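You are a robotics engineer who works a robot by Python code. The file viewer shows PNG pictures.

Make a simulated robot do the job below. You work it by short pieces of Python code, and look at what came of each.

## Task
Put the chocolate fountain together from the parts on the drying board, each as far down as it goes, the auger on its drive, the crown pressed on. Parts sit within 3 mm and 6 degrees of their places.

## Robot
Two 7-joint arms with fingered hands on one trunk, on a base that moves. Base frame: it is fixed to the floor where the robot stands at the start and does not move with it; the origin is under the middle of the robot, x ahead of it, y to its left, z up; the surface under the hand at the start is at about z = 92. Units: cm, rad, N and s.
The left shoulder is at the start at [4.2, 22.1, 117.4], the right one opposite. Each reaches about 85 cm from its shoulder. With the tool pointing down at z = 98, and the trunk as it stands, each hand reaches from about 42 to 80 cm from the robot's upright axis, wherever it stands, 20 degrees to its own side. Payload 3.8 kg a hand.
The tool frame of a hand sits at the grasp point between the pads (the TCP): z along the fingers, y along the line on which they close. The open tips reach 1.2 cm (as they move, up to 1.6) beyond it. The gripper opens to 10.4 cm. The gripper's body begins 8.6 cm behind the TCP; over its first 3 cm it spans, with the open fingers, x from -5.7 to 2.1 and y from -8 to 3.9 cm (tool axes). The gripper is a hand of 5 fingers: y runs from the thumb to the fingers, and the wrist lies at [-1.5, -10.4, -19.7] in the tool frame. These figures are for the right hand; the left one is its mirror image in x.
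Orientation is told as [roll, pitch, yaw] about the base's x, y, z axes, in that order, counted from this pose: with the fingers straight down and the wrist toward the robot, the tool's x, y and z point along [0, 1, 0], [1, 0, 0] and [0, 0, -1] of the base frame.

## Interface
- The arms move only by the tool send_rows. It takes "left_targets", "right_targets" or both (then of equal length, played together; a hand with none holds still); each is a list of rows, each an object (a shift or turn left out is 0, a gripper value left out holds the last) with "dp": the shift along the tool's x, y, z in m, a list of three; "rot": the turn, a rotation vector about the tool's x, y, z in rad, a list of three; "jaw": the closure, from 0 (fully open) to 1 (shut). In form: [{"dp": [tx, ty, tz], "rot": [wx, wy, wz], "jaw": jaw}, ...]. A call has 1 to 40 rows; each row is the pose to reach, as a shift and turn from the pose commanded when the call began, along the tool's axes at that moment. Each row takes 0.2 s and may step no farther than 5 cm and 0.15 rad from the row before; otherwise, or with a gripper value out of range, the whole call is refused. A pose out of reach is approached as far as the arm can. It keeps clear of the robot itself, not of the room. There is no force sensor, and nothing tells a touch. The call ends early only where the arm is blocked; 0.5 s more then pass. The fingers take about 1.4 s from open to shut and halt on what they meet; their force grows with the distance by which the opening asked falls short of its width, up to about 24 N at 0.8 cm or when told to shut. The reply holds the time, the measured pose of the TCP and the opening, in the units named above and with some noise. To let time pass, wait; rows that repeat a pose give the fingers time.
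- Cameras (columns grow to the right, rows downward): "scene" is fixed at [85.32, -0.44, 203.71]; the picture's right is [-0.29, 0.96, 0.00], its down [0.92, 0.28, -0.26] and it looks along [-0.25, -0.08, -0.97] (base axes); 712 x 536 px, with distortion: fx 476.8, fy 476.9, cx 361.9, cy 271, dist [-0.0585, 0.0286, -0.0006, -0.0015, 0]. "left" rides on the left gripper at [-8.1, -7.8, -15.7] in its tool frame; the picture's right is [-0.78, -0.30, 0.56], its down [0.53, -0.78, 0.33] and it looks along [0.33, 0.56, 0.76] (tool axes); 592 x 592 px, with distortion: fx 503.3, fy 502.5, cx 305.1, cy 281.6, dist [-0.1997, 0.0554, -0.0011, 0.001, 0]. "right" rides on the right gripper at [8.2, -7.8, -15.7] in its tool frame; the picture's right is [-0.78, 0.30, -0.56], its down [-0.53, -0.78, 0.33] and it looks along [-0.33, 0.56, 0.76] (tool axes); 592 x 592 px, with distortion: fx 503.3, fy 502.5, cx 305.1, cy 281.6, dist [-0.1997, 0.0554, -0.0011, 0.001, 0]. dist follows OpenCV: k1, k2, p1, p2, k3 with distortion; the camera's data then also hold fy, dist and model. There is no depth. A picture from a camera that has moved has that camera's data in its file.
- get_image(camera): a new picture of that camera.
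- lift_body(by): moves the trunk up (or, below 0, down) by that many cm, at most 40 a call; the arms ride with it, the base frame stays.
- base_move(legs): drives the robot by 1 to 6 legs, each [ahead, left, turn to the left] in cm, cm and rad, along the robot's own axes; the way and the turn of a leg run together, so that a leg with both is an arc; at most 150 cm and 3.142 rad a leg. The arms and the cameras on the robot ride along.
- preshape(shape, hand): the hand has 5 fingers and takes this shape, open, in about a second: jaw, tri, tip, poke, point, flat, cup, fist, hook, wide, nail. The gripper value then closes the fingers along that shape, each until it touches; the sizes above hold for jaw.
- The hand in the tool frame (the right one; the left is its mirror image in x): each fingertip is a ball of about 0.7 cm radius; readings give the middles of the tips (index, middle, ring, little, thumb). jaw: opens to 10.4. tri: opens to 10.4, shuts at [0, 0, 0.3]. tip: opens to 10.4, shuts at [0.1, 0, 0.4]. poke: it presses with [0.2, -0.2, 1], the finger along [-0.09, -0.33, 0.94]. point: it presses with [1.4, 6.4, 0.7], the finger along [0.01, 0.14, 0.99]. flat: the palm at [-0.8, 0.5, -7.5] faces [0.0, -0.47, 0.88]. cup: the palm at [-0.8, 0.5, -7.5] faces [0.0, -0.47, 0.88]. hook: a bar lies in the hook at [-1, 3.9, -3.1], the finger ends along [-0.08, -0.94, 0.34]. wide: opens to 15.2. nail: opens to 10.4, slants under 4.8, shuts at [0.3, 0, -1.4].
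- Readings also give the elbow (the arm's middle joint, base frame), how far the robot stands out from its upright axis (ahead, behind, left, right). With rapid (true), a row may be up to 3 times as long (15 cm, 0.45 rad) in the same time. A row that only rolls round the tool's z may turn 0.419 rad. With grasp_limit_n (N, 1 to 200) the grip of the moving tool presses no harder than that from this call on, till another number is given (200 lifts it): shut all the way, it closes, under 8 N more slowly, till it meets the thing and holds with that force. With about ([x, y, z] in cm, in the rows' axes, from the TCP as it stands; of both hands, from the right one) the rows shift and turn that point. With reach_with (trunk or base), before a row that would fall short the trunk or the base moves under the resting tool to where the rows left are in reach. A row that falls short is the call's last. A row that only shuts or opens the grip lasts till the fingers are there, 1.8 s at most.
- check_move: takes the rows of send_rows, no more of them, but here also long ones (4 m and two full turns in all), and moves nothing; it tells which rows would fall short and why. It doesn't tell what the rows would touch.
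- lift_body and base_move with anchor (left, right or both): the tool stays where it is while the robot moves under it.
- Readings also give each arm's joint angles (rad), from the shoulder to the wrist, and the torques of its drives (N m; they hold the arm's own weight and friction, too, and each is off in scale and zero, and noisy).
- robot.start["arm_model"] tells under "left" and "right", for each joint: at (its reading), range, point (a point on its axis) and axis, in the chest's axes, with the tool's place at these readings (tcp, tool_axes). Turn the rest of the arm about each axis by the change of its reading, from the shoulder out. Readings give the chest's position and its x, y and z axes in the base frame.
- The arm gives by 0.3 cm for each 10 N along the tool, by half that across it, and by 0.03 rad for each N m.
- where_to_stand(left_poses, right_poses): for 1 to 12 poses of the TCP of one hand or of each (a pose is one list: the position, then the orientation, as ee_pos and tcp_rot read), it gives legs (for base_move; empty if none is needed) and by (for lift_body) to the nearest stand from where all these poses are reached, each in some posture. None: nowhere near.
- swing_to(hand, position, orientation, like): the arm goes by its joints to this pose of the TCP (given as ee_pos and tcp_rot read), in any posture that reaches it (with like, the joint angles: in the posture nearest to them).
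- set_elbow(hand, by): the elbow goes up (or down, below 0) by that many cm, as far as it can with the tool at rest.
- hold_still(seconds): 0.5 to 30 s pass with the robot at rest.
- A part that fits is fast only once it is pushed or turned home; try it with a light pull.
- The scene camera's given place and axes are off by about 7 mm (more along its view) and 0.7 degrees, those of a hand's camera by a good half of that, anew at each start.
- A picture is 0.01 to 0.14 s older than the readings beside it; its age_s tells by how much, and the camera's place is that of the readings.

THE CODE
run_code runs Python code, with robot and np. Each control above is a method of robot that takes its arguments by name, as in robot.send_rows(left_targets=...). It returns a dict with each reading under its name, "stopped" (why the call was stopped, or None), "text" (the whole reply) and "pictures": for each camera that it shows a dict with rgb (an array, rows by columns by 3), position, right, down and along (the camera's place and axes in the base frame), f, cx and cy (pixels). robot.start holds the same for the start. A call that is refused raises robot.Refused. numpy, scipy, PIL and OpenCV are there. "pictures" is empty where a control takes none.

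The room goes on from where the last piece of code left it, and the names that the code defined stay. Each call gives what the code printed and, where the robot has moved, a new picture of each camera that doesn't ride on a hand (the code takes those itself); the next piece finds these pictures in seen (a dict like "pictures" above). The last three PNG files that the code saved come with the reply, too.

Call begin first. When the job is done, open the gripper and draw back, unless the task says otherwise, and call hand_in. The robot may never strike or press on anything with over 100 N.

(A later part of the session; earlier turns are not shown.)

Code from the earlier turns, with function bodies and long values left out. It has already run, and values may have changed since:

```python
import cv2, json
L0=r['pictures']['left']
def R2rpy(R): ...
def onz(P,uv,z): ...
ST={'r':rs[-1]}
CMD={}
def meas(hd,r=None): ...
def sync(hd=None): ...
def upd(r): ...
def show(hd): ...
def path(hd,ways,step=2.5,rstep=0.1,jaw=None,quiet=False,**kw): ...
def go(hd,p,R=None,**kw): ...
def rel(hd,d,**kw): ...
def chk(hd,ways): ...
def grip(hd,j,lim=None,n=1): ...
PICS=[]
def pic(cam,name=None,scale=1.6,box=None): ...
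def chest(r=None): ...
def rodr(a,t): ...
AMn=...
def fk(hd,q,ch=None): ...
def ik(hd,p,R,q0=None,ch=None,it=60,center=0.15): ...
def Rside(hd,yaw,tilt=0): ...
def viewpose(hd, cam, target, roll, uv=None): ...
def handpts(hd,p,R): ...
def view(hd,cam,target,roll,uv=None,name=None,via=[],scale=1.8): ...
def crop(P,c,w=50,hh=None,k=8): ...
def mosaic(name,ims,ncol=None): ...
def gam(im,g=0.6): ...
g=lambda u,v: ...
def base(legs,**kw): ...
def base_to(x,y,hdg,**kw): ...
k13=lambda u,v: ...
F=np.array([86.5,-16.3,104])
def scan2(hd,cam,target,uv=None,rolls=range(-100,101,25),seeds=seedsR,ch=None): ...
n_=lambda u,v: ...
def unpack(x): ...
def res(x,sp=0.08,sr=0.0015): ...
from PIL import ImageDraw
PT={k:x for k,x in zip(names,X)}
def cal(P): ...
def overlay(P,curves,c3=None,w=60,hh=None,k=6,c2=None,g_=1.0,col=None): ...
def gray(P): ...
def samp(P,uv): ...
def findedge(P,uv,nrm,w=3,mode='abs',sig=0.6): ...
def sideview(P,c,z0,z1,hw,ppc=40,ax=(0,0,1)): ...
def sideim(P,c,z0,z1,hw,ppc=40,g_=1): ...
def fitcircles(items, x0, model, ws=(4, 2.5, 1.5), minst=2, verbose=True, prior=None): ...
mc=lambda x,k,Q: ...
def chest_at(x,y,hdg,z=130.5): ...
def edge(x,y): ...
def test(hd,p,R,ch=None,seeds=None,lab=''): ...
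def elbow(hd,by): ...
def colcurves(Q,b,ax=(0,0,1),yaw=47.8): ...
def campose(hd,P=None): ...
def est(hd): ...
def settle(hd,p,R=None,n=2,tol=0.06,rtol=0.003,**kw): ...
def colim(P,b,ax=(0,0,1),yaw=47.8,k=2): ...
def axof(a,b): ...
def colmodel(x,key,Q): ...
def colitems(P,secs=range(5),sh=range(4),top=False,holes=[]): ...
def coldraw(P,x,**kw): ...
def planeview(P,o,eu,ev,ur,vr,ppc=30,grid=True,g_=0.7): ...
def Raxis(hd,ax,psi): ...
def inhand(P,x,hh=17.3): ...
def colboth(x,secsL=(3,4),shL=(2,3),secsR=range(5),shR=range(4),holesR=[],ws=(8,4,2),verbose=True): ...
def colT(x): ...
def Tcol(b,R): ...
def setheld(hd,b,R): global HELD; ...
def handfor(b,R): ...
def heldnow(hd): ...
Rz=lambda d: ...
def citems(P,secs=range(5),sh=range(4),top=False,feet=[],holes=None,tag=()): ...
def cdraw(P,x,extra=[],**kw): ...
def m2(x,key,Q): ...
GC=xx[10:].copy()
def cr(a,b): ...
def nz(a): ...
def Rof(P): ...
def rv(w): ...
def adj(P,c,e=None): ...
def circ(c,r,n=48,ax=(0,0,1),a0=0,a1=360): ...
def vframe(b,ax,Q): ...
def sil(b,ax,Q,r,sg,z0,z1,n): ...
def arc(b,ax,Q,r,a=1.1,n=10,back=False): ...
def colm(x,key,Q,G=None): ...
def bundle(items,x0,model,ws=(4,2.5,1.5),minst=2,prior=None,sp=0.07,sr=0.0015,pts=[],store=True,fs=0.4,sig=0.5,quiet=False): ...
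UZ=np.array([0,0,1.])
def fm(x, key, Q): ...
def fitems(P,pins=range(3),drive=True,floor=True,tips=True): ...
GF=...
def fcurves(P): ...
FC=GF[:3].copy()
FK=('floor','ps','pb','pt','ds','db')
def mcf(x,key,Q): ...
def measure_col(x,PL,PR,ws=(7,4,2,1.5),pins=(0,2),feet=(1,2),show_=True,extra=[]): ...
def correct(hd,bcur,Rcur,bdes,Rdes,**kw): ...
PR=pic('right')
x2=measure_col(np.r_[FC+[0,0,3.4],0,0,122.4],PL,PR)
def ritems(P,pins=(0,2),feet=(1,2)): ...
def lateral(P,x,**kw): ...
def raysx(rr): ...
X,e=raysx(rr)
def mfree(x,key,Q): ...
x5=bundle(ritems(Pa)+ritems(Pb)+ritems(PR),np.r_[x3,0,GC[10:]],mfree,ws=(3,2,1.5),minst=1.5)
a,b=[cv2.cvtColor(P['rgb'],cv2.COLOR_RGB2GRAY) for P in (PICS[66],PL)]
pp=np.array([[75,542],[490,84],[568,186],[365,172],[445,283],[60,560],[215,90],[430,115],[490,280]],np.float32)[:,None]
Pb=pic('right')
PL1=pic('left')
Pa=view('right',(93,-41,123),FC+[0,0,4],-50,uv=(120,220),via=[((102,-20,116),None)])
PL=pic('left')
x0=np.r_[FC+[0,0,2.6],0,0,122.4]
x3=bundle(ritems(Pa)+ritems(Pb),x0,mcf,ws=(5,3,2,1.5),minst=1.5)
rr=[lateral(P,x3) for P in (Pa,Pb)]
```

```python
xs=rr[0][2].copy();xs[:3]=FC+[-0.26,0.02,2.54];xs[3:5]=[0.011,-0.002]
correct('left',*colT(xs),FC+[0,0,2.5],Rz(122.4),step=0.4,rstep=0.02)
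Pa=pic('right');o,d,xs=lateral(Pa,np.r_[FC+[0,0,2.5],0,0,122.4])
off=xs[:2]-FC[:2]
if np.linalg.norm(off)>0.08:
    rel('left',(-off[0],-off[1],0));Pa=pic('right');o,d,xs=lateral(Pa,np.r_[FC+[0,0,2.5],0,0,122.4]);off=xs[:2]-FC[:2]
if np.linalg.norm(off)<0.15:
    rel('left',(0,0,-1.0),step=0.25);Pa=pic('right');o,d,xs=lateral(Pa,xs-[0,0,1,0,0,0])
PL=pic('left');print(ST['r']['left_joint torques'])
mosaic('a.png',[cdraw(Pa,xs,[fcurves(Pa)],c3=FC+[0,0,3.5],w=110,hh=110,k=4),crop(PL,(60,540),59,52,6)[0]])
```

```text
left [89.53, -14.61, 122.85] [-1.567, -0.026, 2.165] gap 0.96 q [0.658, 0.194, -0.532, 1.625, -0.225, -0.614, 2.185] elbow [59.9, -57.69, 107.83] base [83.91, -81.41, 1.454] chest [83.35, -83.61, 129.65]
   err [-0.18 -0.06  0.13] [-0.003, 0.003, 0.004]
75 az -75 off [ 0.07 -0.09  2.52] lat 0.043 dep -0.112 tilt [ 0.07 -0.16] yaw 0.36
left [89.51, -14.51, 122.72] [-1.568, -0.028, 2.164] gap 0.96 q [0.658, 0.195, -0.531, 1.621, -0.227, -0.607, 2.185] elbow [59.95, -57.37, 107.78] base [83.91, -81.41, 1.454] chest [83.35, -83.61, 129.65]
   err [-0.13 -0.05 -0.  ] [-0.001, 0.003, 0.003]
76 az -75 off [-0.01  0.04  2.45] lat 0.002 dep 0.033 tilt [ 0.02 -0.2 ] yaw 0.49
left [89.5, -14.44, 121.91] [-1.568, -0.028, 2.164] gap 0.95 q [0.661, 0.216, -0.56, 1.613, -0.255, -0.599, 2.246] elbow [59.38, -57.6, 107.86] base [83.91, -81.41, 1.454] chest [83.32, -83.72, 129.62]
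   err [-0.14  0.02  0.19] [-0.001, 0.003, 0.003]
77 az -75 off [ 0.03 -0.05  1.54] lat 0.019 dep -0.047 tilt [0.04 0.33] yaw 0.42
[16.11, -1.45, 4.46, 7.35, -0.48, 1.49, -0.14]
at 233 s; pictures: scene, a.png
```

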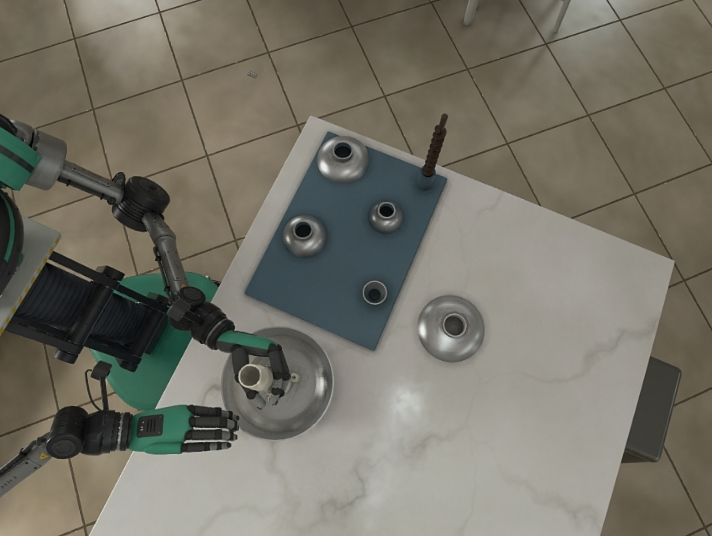

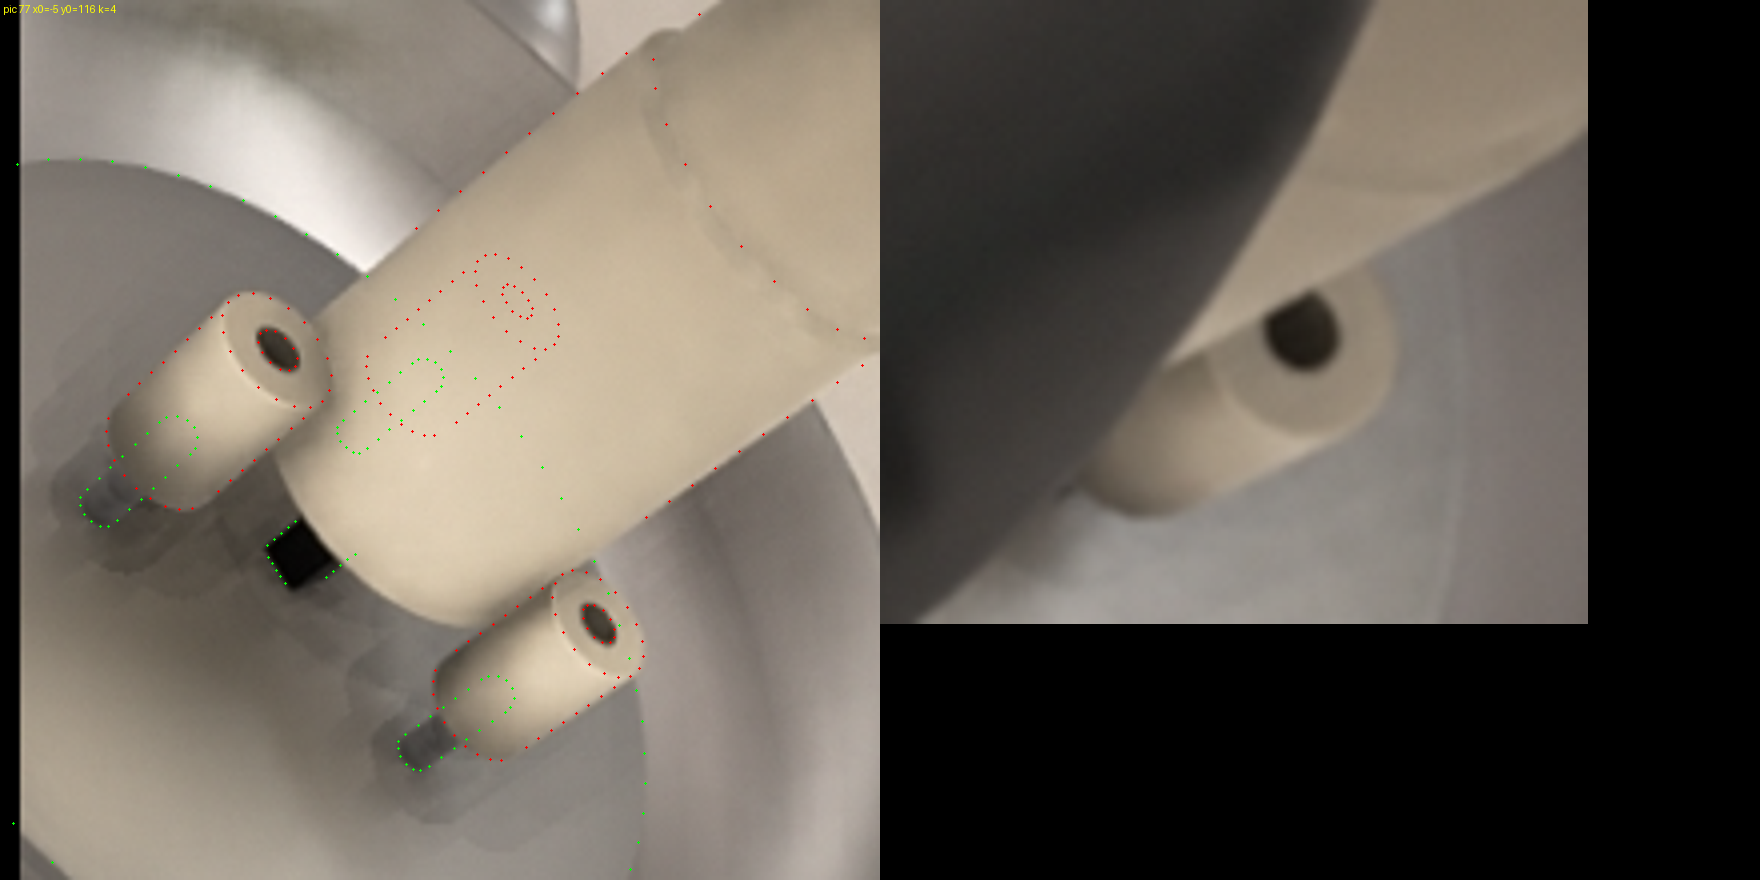

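```python
def wrench(hd,r=None,r0=None):
    # rough force at the TCP from the change of the joint torques
    r=r or ST['r'];q=r[hd+'_joint angles'];a,Ra,pts,axs=fk(hd,q,chest(r));J=np.cross(axs,(a-pts)/100)
    dt=np.array(r[hd+'_joint torques'])-np.array(r0[hd+'_joint torques'])
    w=np.array([1,1,1,1,2,2,2.]);return -np.linalg.lstsq(J*w[:,None],dt*w,rcond=None)[0]
r0=ST['r']
for dz in (0.5,0.5,0.4,0.3):
    rel('left',(0,0,-dz),step=0.25,quiet=True);Pa=pic('right')
    xs=bundle(citems(Pa,secs=(0,1,2),sh=(1,),feet=(1,2))+fitems(Pa,pins=(),drive=False),xs-[0,0,dz*0.7,0,0,0],mcf,ws=(5,3,2,1.5),minst=1.5,quiet=True)
    print(xs[:3]-FC,np.degrees(xs[3:5]),xs[5],'tcp',est('left')[0],'F',wrench('left',r0=r0),ST['r']['left_joint torques'])
PL=pic('left')
mosaic('a.png',[cdraw(Pa,xs,[fcurves(Pa)],c3=FC+[0,0,3.5],w=110,hh=110,k=4),crop(PL,(60,540),59,52,6)[0]])
```

```text
[ 0.08 -0.09  1.06] [-0.23  0.3 ] 122.91738292733154 tcp [ 89.47 -14.52 121.45] F [-2.42 -3.08 -0.61] [16.62, -2.5, 4.43, 7.31, -0.59, 1.5, -0.09]
[ 0.07 -0.03  0.58] [-0.08  0.65] 122.94573025544248 tcp [ 89.58 -14.3  120.93] F [-1.1  -0.75 -0.22] [16.03, -2.44, 4.59, 7.49, -0.56, 1.5, -0.05]
[ 0.07 -0.04  0.18] [-0.24  0.46] 122.79511287036422 tcp [ 89.46 -14.35 120.53] F [ 0.1   1.84 -0.15] [15.94, -2.09, 4.24, 7.96, -0.54, 1.5, -0.07]
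[ 0.05 -0.09  0.07] [-0.12  0.33] 122.9808405031254 tcp [ 89.57 -14.51 120.37] F [0.58 2.59 3.25] [13.6, -1.64, 3.56, 6.56, -0.32, 0.81, -0.14]
at 236 s; pictures: scene, a.png
```

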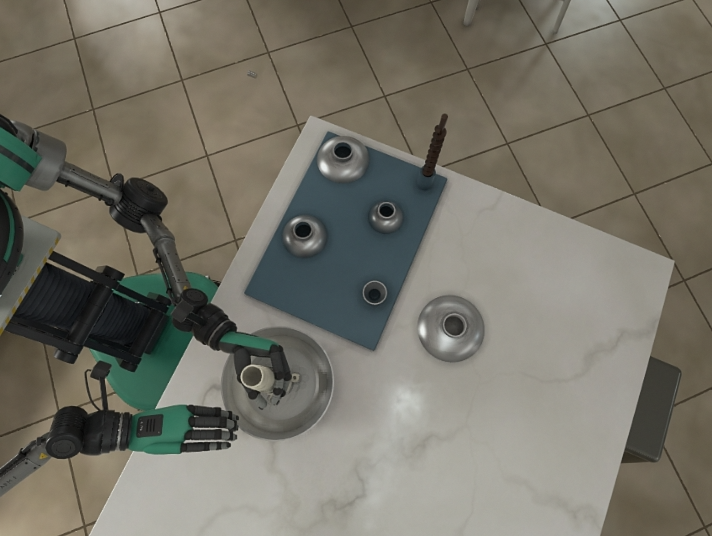

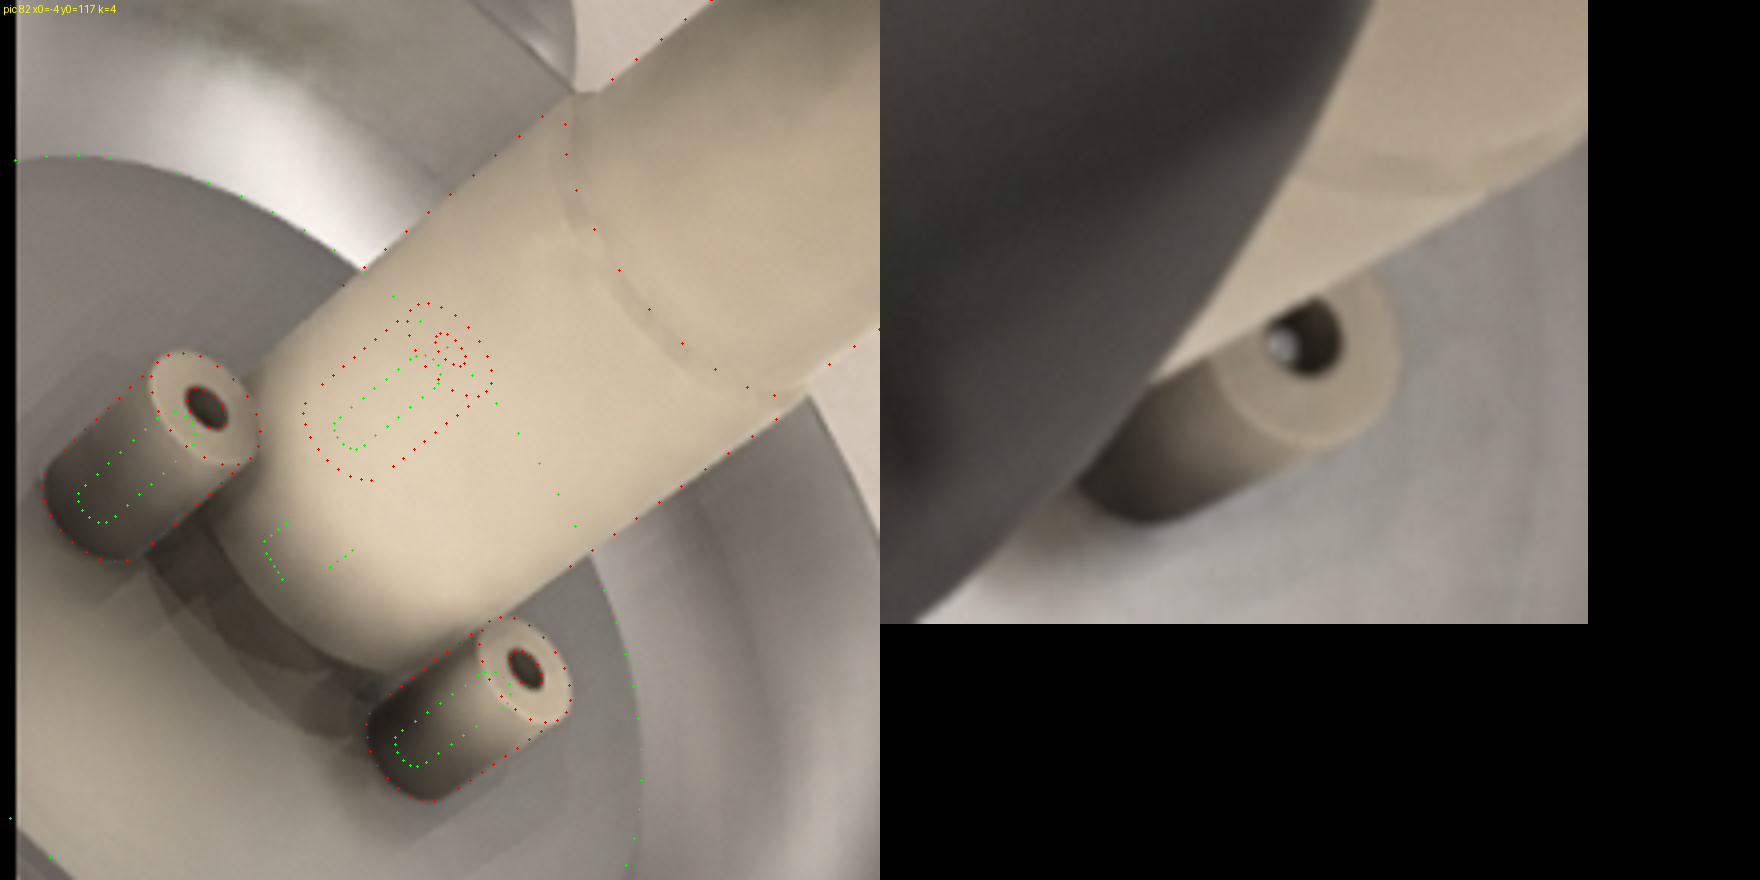

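```python
for dz in (0.25,-0.3):
    rel('left',(0,0,-dz),step=0.25,quiet=True);Pa=pic('right')
    xs=bundle(citems(Pa,secs=(0,1,2),sh=(1,),feet=(1,2))+fitems(Pa,pins=(),drive=False),xs,mcf,ws=(3,2,1.5),minst=1.5,quiet=True)
    print(xs[:3]-FC,np.degrees(xs[3:5]),xs[5],'tcp',est('left')[0],'F',wrench('left',r0=r0),ST['r']['left_joint torques'])
grip('left',0.6);grip('left',0.15)
zl=CMD['left'][1][:,2]
rel('left',-12*zl,step=1.2)
Pa=pic('right');PL=pic('left')
xs=bundle(citems(Pa,secs=(0,1,2),sh=(1,2),feet=(1,2))+fitems(Pa,pins=(),drive=False)+citems(PL,secs=(2,3,4),sh=(1,2,3)),xs,mcf,ws=(4,3,2,1.5),minst=1.5)
print(xs[:3]-FC,np.degrees(xs[3:5]))
mosaic('a.png',[cdraw(Pa,xs,c2=(296,296),w=296,k=1),cdraw(PL,xs,c2=(296,296),w=296,k=1)])
```

```text
[ 0.04 -0.09  0.07] [-0.11  0.28] 123.0948866426421 tcp [ 89.54 -14.59 120.41] F [-0.78  1.47  7.16] [10.72, -1.83, 2.81, 4.43, -0.12, 0.46, -0.21]
[ 0.05 -0.09  0.08] [-0.06  0.49] 122.97066249285032 tcp [ 89.5  -14.53 120.47] F [-0.94 -1.46  2.9 ] [14.12, -1.67, 4.03, 5.87, -0.34, 0.86, -0.14]
gap 4.25 tips [[-0.57, 2.81, 0.38], [1.1, 2.75, 0.34], [2.83, 2.82, -0.01], [4.27, 3.1, -1.18], [0.07, -2.87, 0.26]]
gap 8.76 tips [[-0.65, 5.21, 0.36], [1.16, 5.13, 0.43], [2.8, 5.21, 0.0], [4.26, 4.98, -1.62], [-0.01, -5.3, 0.32]]
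left [79.57, -21.16, 120.22] [-1.569, -0.028, 2.164] gap 8.76 q [0.37, 0.532, -0.428, 1.998, -0.124, -0.597, 2.264] elbow [49.44, -64.26, 106.22] base [83.91, -81.41, 1.453] chest [83.32, -83.77, 129.59]
   err [-0.1  -0.02  0.15] [-0.001, 0.002, 0.003]
bundle [86.626, -16.669, 103.129, 0.0, -0.007, 122.713] 
  sd [0.011, 0.03, 0.022, 0.001, 0.002, 0.196] n 274 med 0.25
[ 0.01  0.1  -0.06] [ 0.01 -0.39]
at 242 s; pictures: scene, a.png
```

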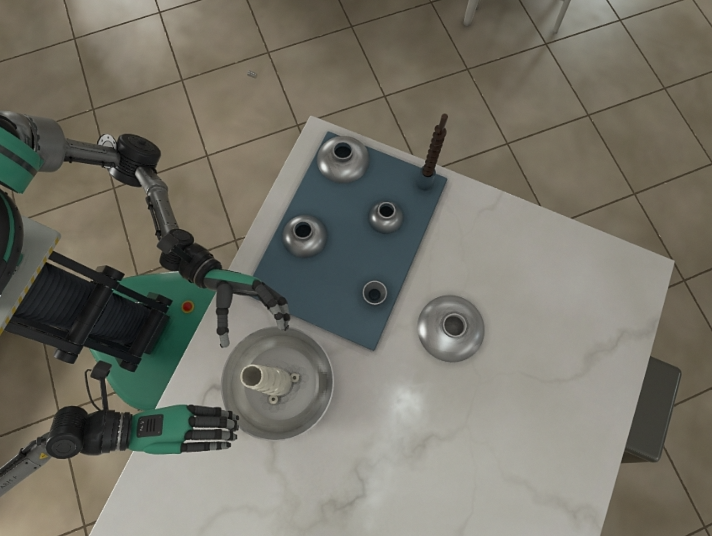

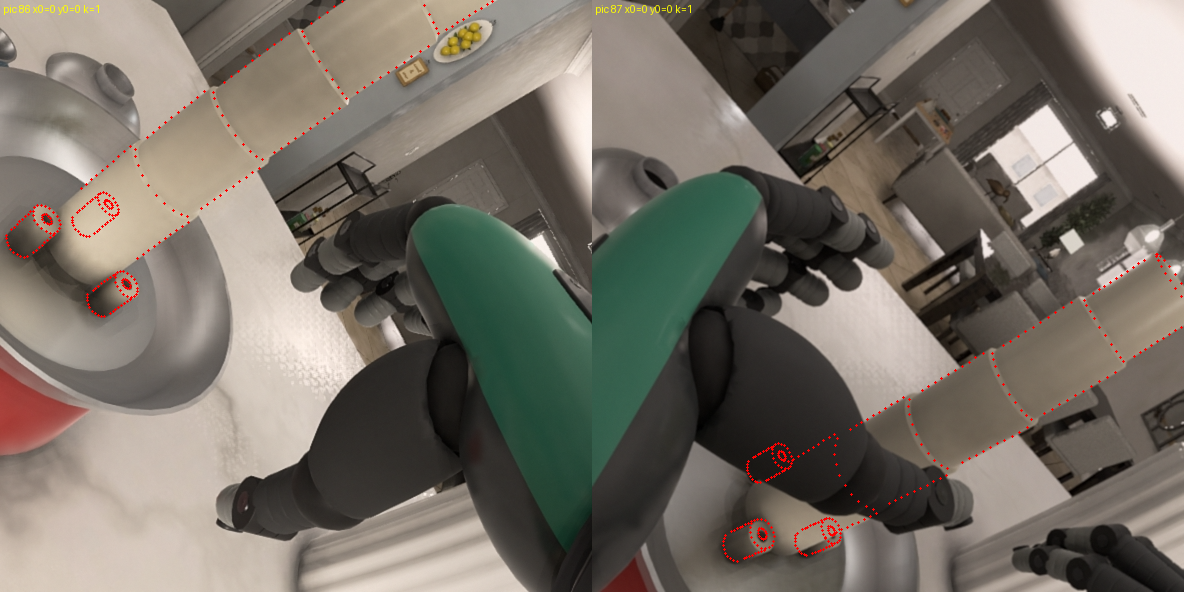

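```python
FC=np.array([86.63,-16.75,103.17])
rng=np.random.default_rng(0)
def ikbest(hd,p,R,ch,n=3):
    seeds=[[1.2,0.9,-0.6,1.4,1.2,-1.3,0.3],[1.2,1.3,-0.8,1.2,0.5,-1.0,1.2],[0.8,0.4,-0.4,1.6,0,-1.0,1.5],[1.5,1.5,-1.4,1.2,1.5,-1.0,0.5]][:n+1]
    best=None
    for q0 in seeds:
        o=ik(hd,np.array(p,float),R,q0,ch=ch,it=40)
        if best is None or (o[1]<0.2,o[2]-o[1])>(best[1]<0.2,best[2]-best[1]):best=o
    return best
T=53
for bx,by,bh,z in [(55,-74,0.2,128),(62,-77,0.45,126)]:
    ch=chest_at(bx,by,bh,z);print('stand',bx,by,bh,z,'edge %.1f'%edge(bx,by),'shoulder',fk('left',AMn['left']['at'],ch)[2][1])
    for n,p,psis in [('D',PT['tD'],(30,55)),('A',PT['tA'],(60,90)),('B',PT['tB'],(30,60)),('C',PT['tC'],(45,75)),('top',FC+[0,0,34],(-10,15,40)),('low',FC+[0,0,10],(-10,15,40))]:
        for psi in psis:
            q,err,mg,pts=ikbest('left',p,Rside('left',psi,T),ch);print(n,psi,'err %.1f mg %.2f'%(err,mg),q,'elbow',pts[3])
```

```text
stand 55 -74 0.2 128 edge 34.9 shoulder [ 52.77 -51.88 127.88]
D 30 err 0.0 mg 0.89 [-0.27  0.82  0.94  1.17  0.41 -0.85  1.3 ] elbow [ 44.58 -30.01 110.09]
D 55 err 0.0 mg 0.87 [-0.01  0.78  0.81  1.17 -0.11 -1.13  1.79] elbow [ 49.62 -30.05 108.51]
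A 60 err 20.4 mg 0.00 [-1.02 -0.4   1.4   2.39  0.53 -0.74  1.45] elbow [ 30.8  -65.23 113.71]
A 90 err 8.1 mg 0.00 [-0.78 -0.4   1.39  2.45 -0.04 -1.3   2.  ] elbow [ 34.8  -64.43 108.35]
B 30 err 5.9 mg 0.00 [-1.15 -0.4   0.89  2.51  0.23 -0.7   1.52] elbow [ 30.06 -65.97 115.75]
B 60 err 14.4 mg 0.00 [ 1.46  2.57 -2.42  2.51 -0.06 -1.57  3.  ] elbow [ 26.26 -39.35 129.16]
C 45 err 0.0 mg 0.32 [-0.61 -0.08  1.47  2.13  0.42 -1.05  1.21] elbow [ 35.67 -54.67 104.18]
C 75 err 0.0 mg 0.34 [-0.42 -0.01  1.32  2.18 -0.18 -1.41  1.73] elbow [ 40.18 -51.74 101.36]
top -10 err 0.0 mg 0.62 [ 0.83  1.89 -0.22  1.9   1.42 -1.38  1.6 ] elbow [ 43.24 -25.3  135.9 ]
top 15 err 0.0 mg 0.03 [ 1.89  1.45 -1.11  1.93  0.93 -1.98  1.92] elbow [ 52.61 -22.68 130.88]
top 40 err 0.0 mg 0.23 [ 1.35 -0.14  0.46  1.8  -1.43 -1.78  0.87] elbow [ 81.58 -48.83 123.12]
low -10 err 0.0 mg 0.30 [-0.26  0.83  0.73  2.21  0.63 -1.44  1.39] elbow [ 45.11 -30.13 109.71]
low 15 err 0.0 mg 0.26 [ 0.79  1.84 -0.83  2.25  0.79 -1.36  2.52] elbow [ 44.78 -24.15 133.29]
low 40 err 0.0 mg 0.24 [ 0.51 -0.02  0.4   2.11 -0.92 -1.76  1.32] elbow [ 68.08 -48.3  103.08]
stand 62 -77 0.45 126 edge 37.1 shoulder [ 54.76 -55.93 125.82]
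D 30 err 0.0 mg 0.89 [ 1.03  1.51 -1.47  0.92  1.18 -0.4   1.74] elbow [ 45.76 -28.08 123.51]
D 55 err 0.0 mg 0.92 [ 0.38  0.89  0.36  0.95 -0.01 -1.04  1.75] elbow [ 52.11 -31.28 110.1 ]
A 60 err 0.0 mg 0.14 [-0.65 -0.26  1.62  2.24  0.61 -1.03  1.08] elbow [ 39.96 -68.39 103.74]
A 90 err 0.0 mg 0.17 [-0.53 -0.19  1.44  2.34 -0.03 -1.37  1.69] elbow [ 41.77 -65.21 101.18]
B 30 err 4.8 mg 0.00 [ 1.04  2.57 -2.11  2.51 -0.34 -0.69  3.  ] elbow [ 28.76 -48.46 137.23]
B 60 err 14.3 mg 0.00 [ 1.43  2.57 -2.2   2.51  0.07 -1.4   2.9 ] elbow [ 26.17 -49.84 128.52]
C 45 err 0.0 mg 0.52 [-0.5   0.21  1.36  2.    0.47 -1.12  1.11] elbow [ 38.16 -54.09 101.67]
C 75 err 0.0 mg 0.46 [-0.32  0.23  1.18  2.05 -0.14 -1.42  1.64] elbow [ 42.56 -51.49  99.49]
top -10 err 0.0 mg 0.42 [ 1.87  1.41 -1.04  1.76  1.27 -1.59  1.41] elbow [ 48.45 -27.45 129.1 ]
top 15 err 0.0 mg 0.15 [ 2.02  1.29 -1.22  1.82  1.01 -1.86  1.84] elbow [ 51.58 -27.2  130.96]
top 40 err 0.0 mg 0.15 [ 1.4  -0.17  0.37  1.72 -1.27 -1.86  0.85] elbow [ 82.46 -46.93 122.12]
low -10 err 0.0 mg 0.39 [-0.06  1.02  0.5   2.12  0.8  -1.35  1.37] elbow [ 44.52 -32.44 111.5 ]
low 15 err 0.0 mg 0.33 [ 0.6   1.64 -0.5   2.19  0.78 -1.36  2.28] elbow [ 43.82 -28.74 127.57]
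low 40 err 0.0 mg 0.18 [ 0.56  0.04  0.23  2.08 -0.75 -1.83  1.3 ] elbow [ 69.02 -46.96 101.78]
at 242 s; pictures: none, as the robot has not moved
```

```python
P=PICS[31];bx,by,bh=P['st']['robot x, y, heading'];o=np.array([bx,by,0]);fw=np.array([np.cos(bh),np.sin(bh),0]);lf=np.array([-np.sin(bh),np.cos(bh),0])
def pv(P,z):
    bx,by,bh=P['st']['robot x, y, heading'];o=np.array([bx,by,z]);fw=np.array([np.cos(bh),np.sin(bh),0]);lf=np.array([-np.sin(bh),np.cos(bh),0])
    im=planeview(P,o,-lf,fw,(-50,50),(-50,50),ppc=6,grid=False,g_=0.7);d=ImageDraw.Draw(im)
    for r in (30,40):d.ellipse([300-6*r,300-6*r,300+6*r,300+6*r],outline='red')
    return im
PICS[8]['st']['robot x, y, heading']
mosaic('a.png',[pv(PICS[31],20),pv(PICS[8],20)])
for i in (10,13,15,32): print(i,PICS[i]['position'])
mosaic('b.png',[gam(crop(PICS[13],(530,535),62,56,5)[0]),gam(crop(PICS[32],(530,535),62,56,5)[0])])
print('cab floor',[onz(cal(PICS[9]),k13(*uv),z) for uv in [(0,122),(180,2)] for z in (0,10)])
print(robot.where_to_stand(left_poses=[list(PT['tD'])+list(R2rpy(Rside('left',55,53)))])['text'])
```

```text
10 [ 37.95 -41.23 158.52]
13 [ 18.6  -43.58 157.59]
15 [ 52.63 -45.6  157.53]
32 [ 46.99 -49.48 156.54]
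cab floor [array([156.49, -41.14,   0.  ]), array([149.68, -45.09,  10.  ]), array([240.76, -50.91,   0.  ]), array([228.65, -54.24,  10.  ])]
legs: [[7.5, 15.0, 0.0], [0.0, 0.0, -1.047]]
by: -10.0
at 242 s; pictures: scene, a.png, b.png
```

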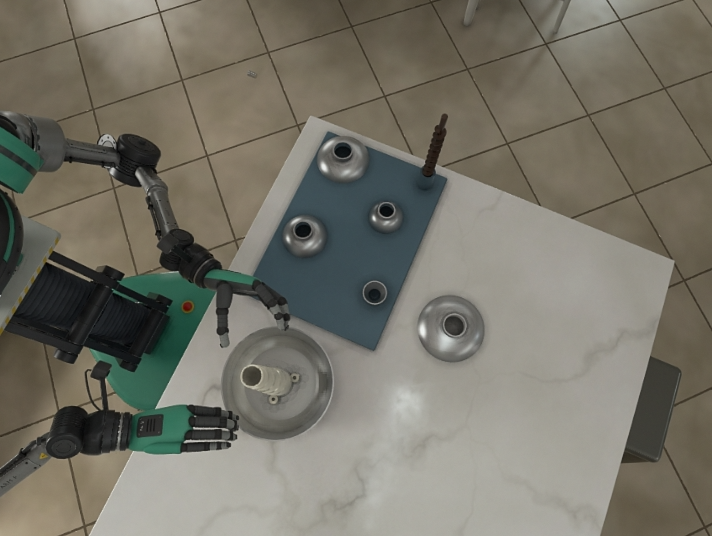

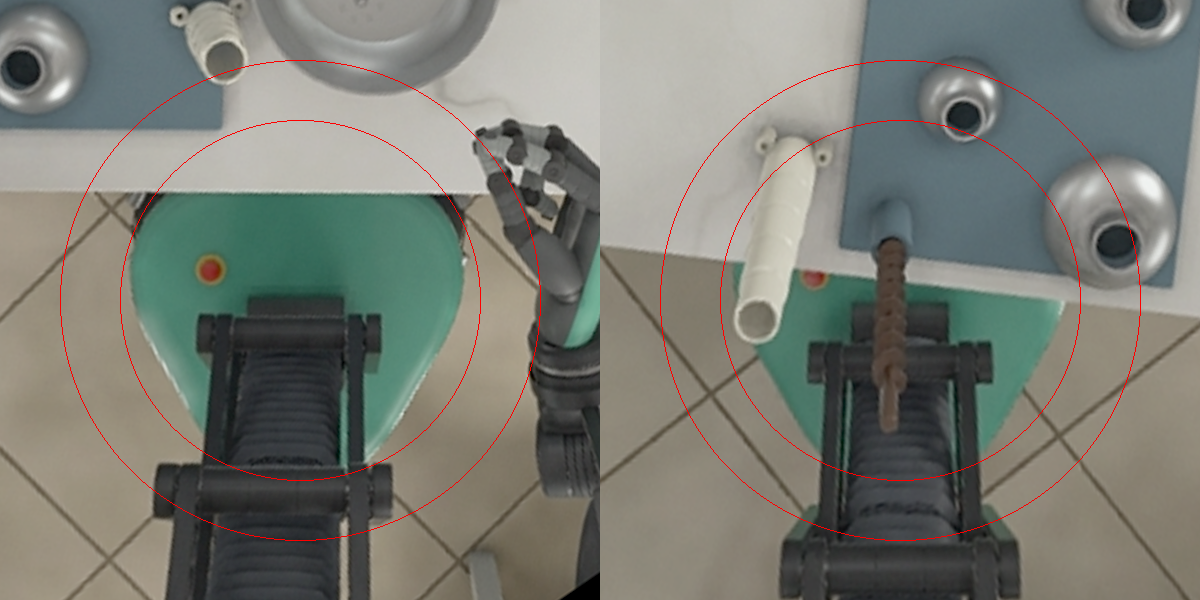

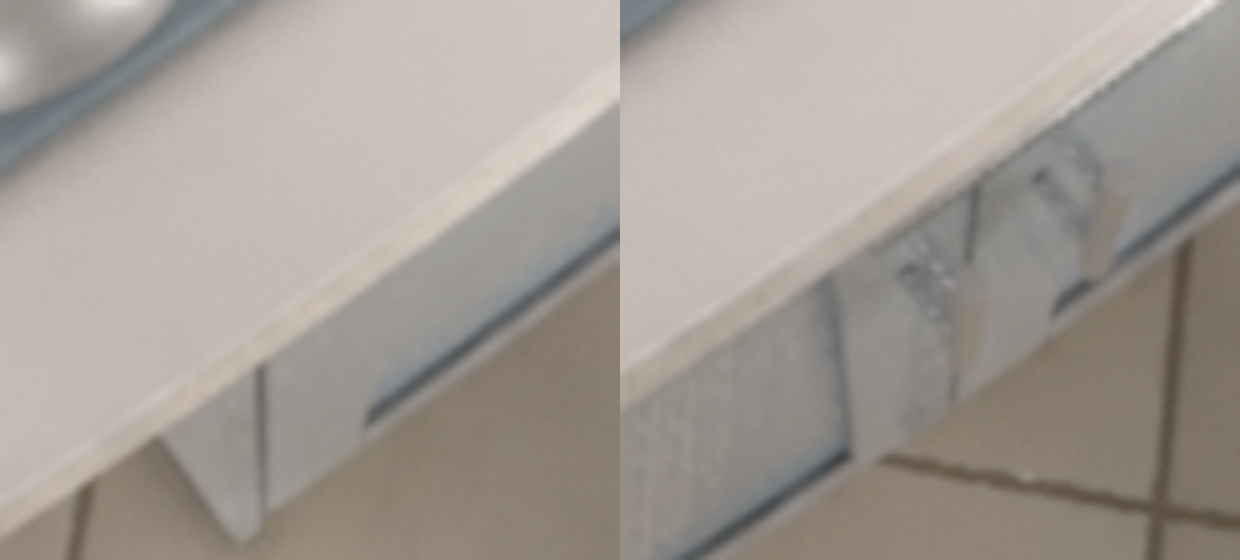

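```python
p,R=viewpose('right',np.array([102,-36,126.]),F,-50,(150,220))
w=[((103,-28,120),R),((104,-33,142),R)];print(chk('right',w));path('right',w)
w=[((68,-24,124),Rside('left',40,15)),((58,-24,142),Rside('left',60,45))];print(chk('left',w));path('left',w)
upd(robot.preshape(shape='tri',hand='left'));grip('left',0.1)
base_to(64,-78.5,1.451)
base([[0,0,-0.95]])
show('left');show('right')
```

```text
every row is in reach
right fingertips at the last pose, as now bent (base frame): [[99.8, -30.6, 142.7], [100.9, -29.3, 143.0], [101.9, -28.3, 143.7], [102.9, -27.5, 145.5], [107.9, -35.8, 140.4]]
right [104.11, -33.13, 141.91] [-0.217, -0.255, 2.514] gap 8.48 q [1.866, 0.86, -1.075, 1.55, 1.81, -1.346, -0.286] elbow [128.52, -64.93, 136.9] base [83.91, -81.41, 1.453] chest [83.29, -83.71, 129.76]
   err [ 0.11 -0.13 -0.09] [-0.0, -0.004, -0.002]
every row is in reach
left fingertips at the last pose, as now bent (base frame): [[53.8, -20.9, 142.3], [53.2, -21.9, 141.1], [52.4, -23.2, 140.2], [51.6, -25.1, 140.3], [62.6, -26.5, 141.9]]
left [57.88, -23.94, 142.34] [-0.787, -0.002, 2.619] gap 8.76 q [1.452, 0.845, -0.541, 1.791, 0.66, -1.927, 1.716] elbow [43.38, -54.22, 128.4] base [83.91, -81.41, 1.454] chest [83.36, -83.71, 129.38]
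   err [-0.12  0.06  0.34] [0.002, 0.001, 0.001]
gap 9.3 tips [[-0.84, 5.41, 0.33], [0.88, 5.43, 0.47], [2.53, -0.67, -5.47], [3.63, -0.73, -6.16], [-0.02, -5.38, 0.35]]
base [63.54, -78.52, 1.45] stands [58.1, 36.7, 51.0, 50.1]
base [64.0, -78.48, 0.488] stands [58.1, 36.4, 50.9, 50.2]
left [96.4, -24.58, 142.31] [-0.789, -0.001, 1.654] gap 9.25 q [1.45, 0.845, -0.541, 1.791, 0.66, -1.925, 1.716] elbow [63.38, -30.27, 128.65] base [64.0, -78.48, 0.488] chest [61.87, -79.64, 129.32]
right [115.23, -67.97, 141.79] [-0.216, -0.257, 1.55] gap 8.48 q [1.902, 0.862, -1.11, 1.539, 1.831, -1.337, -0.291] elbow [102.56, -106.31, 136.91] base [64.0, -78.48, 0.488] chest [61.87, -79.64, 129.32]
at 256 s; pictures: scene
```

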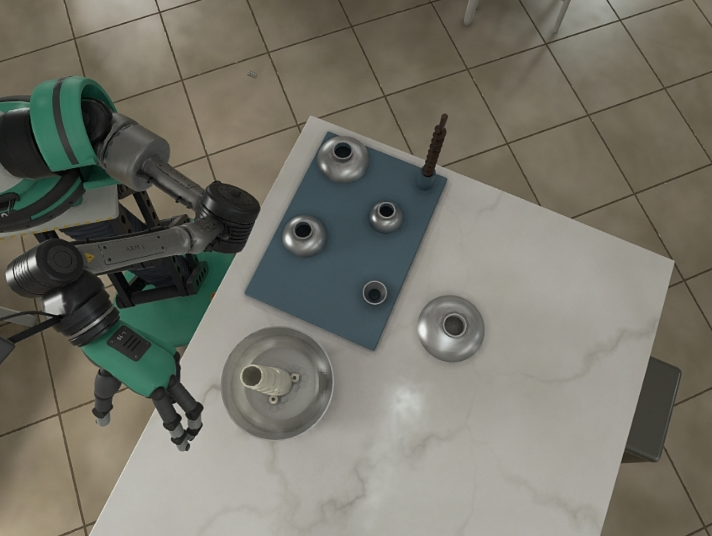

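```python
RD=Rside('left',40,T)
w=[((82,-10,143),Rside('left',15,45)),((66,6,132),Rside('left',35,50)),((62,11,120),RD)]
t=chk('left',w);print(t)
if 'every row' in t:
    path('left',w)
    base_to(64,-76,0.488)
    upd(robot.lift_body(by=-4.5));sync();show('left')
    Pa=pic('left','a.png',1.6)
    print(chk('left',[(PT['tD']+[0,0,5],RD),(PT['tD']-[0,0,0.5],RD)]))
```

```text
every row is in reach
left fingertips at the last pose, as now bent (base frame): [[59.1, 15.8, 120.2], [58.0, 14.8, 119.1], [58.2, 7.1, 122.9], [57.3, 6.2, 122.8], [65.5, 7.0, 119.8]]
left [61.99, 11.07, 119.97] [-0.646, -0.002, 2.272] gap 9.25 q [0.784, 1.758, -0.759, 1.288, 1.054, -0.976, 1.787] elbow [40.72, -33.07, 132.99] base [64.0, -78.47, 0.49] chest [61.71, -79.52, 129.1]
   err [-0.01  0.07 -0.03] [0.002, 0.001, 0.003]
base [63.81, -76.03, 0.487] stands [57.0, 35.8, 87.0, 49.8]
left [61.95, 13.46, 115.61] [-0.648, -0.001, 2.271] gap 9.25 q [0.784, 1.799, -0.773, 1.312, 1.089, -0.948, 1.805] elbow [40.6, -30.65, 129.68] base [63.8, -76.07, 0.487] chest [62.33, -76.69, 124.71]
pic 88 left a.png
every row is in reach
left fingertips at the last pose, as now bent (base frame): [[60.4, 20.8, 96.2], [59.3, 19.9, 95.1], [59.5, 12.1, 98.9], [58.6, 11.2, 98.8], [66.8, 12.1, 95.8]]
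at 265 s; pictures: scene, a.png
```

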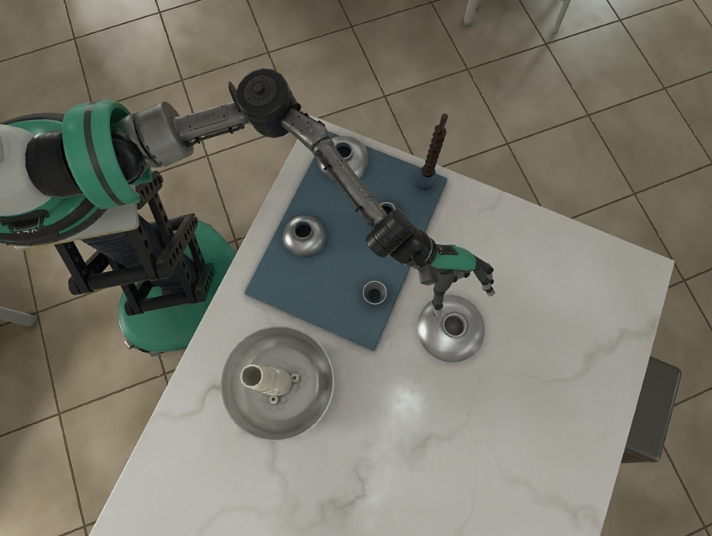

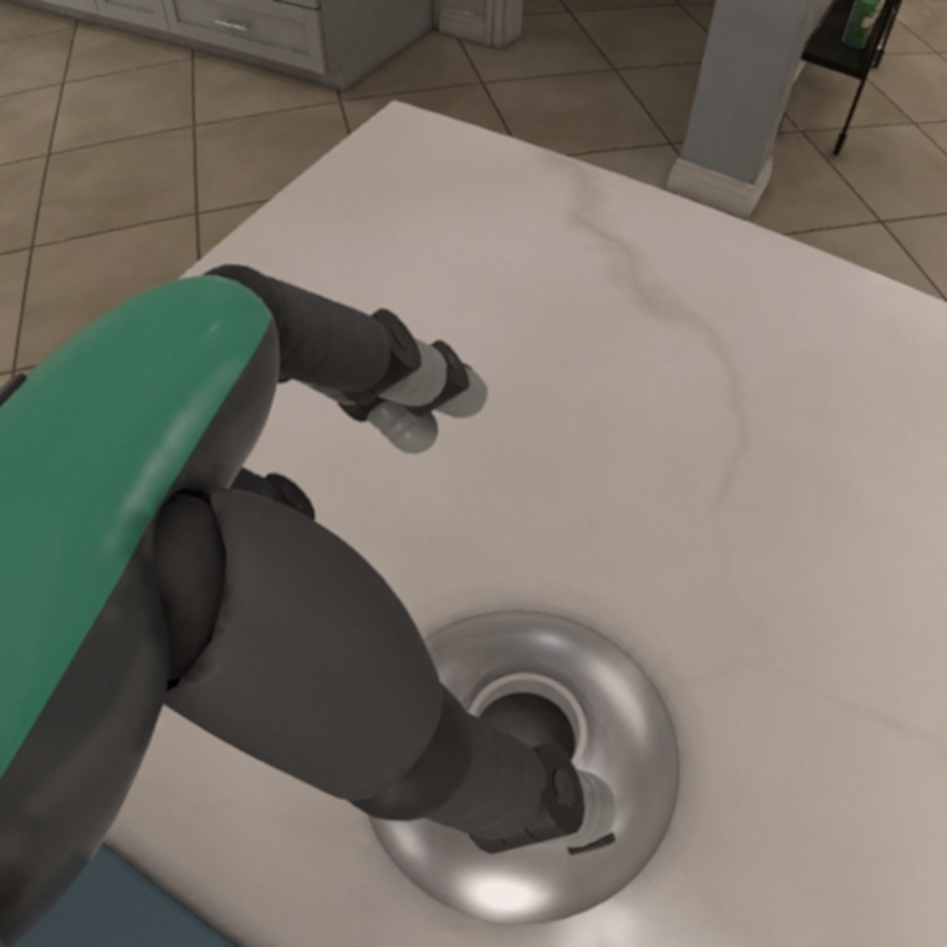

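```python
go('left',PT['tD']+[0,0,4]-0.25*np.array([np.cos(.7),np.sin(.7),0]),RD,step=2,jaw=0.15)
upd(robot.hold_still(seconds=0.5));Pb=pic('left')
def tm(x,key,Q,G=None):
    # x: collar-top centre, tilt a,b ; G: ro, ri, dome R, height, collar h
    G=x[5:] if G is None else G
    c=x[:3];ax=nz(np.array([x[3],x[4],1.]));k=key[0]
    if k=='ring':return circ(c,(G[0]+G[1])/2,40,ax)
    if k=='ro':return circ(c,G[0],40,ax)
    if k=='ri':return circ(c,G[1],40,ax)
    if k=='rim':return arc(c-G[3]*ax,ax,Q,G[2],key[1],40)
    if k=='cb':return arc(c-G[4]*ax,ax,Q,G[0],1.0,14)
    if k=='cs':return sil(c,ax,Q,G[0],key[1],-G[4]+.2,-.2,5)
def titems(P,close=False,rim=1.5):
    return ([(P,('ro',),'abs'),(P,('ri',),'abs')] if close else [(P,('ring',),'ridge')])+([(P,('rim',rim),'abs')] if rim else [])
def tdraw(P,x,G=None,extra=[],**kw):
    Q=cal(P);cv=np.vstack([tm(x,k,Q,G) for k in [('ro',),('ri',),('rim',2.0),('cb',),('cs',1),('cs',-1)]])
    kw=kw or dict(c2=(296,296),w=296,k=2);return overlay(P,[cv]+extra,**kw)
its=titems(Pb,True,2.5)+titems(Pa,True,2.5)+titems(L0,True,2.5)+titems(PICS[41],True)+titems(PICS[17],True)+[(PICS[17],('cb',),'abs'),(PICS[41],('cb',),'abs')]+titems(PICS[0])+titems(PICS[10])+titems(PICS[13])
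xD=bundle(its,np.r_[PT['tD'],0,0,2.72,2.42,8,4.65,1.75],tm,ws=(3,2,1.5),prior=lambda x:x[3:5]*1e3)
def tipsw(hd,r=None):
    r=r or ST['r'];p,R=meas(hd,r);return p+np.array(r[hd+'_fingertips'])@R.T
def tipcurves(P,hd=None,idx=(0,1,4),r=0.7):
    hd=hd or P['cam'];Q=cal(P);p,R=campose(hd,P) if hd==P['cam'] else meas(hd,P['st']);o=[]
    for i in idx:
        c=p+R@np.array(P['st'][hd+'_fingertips'][i]);o.append(circ(c,r,20,nz(c-Q['position']+1e-3)))
    return np.vstack(o)
tdraw(Pb,xD,extra=[tipcurves(Pb)]).save('a.png');tdraw(PICS[17],xD,c3=xD[:3]-[0,0,2],w=70,k=6).save('b.png');print(Pb['e'])
```

```text
left [62.81, 15.92, 100.4] [-0.648, -0.001, 2.271] gap 9.06 q [0.668, 1.588, -0.937, 1.126, 0.923, -0.682, 2.007] elbow [44.12, -28.3, 123.97] base [63.81, -76.07, 0.487] chest [62.46, -76.73, 124.77]
   err [-0.19  0.09 -0.27] [0.002, -0.001, 0.002]
bundle [63.152, 16.101, 96.761, 0.0, -0.0, 2.699, 2.381, 8.003, 4.622, 1.772] 
  sd [0.039, 0.048, 0.06, 0.001, 0.001, 0.006, 0.006, 0.012, 0.014, 0.019] n 722 med 0.13
[-0.03 -0.07 -0.03 -0.   -0.    0.  ]
at 268 s; pictures: scene, a.png, b.png
```

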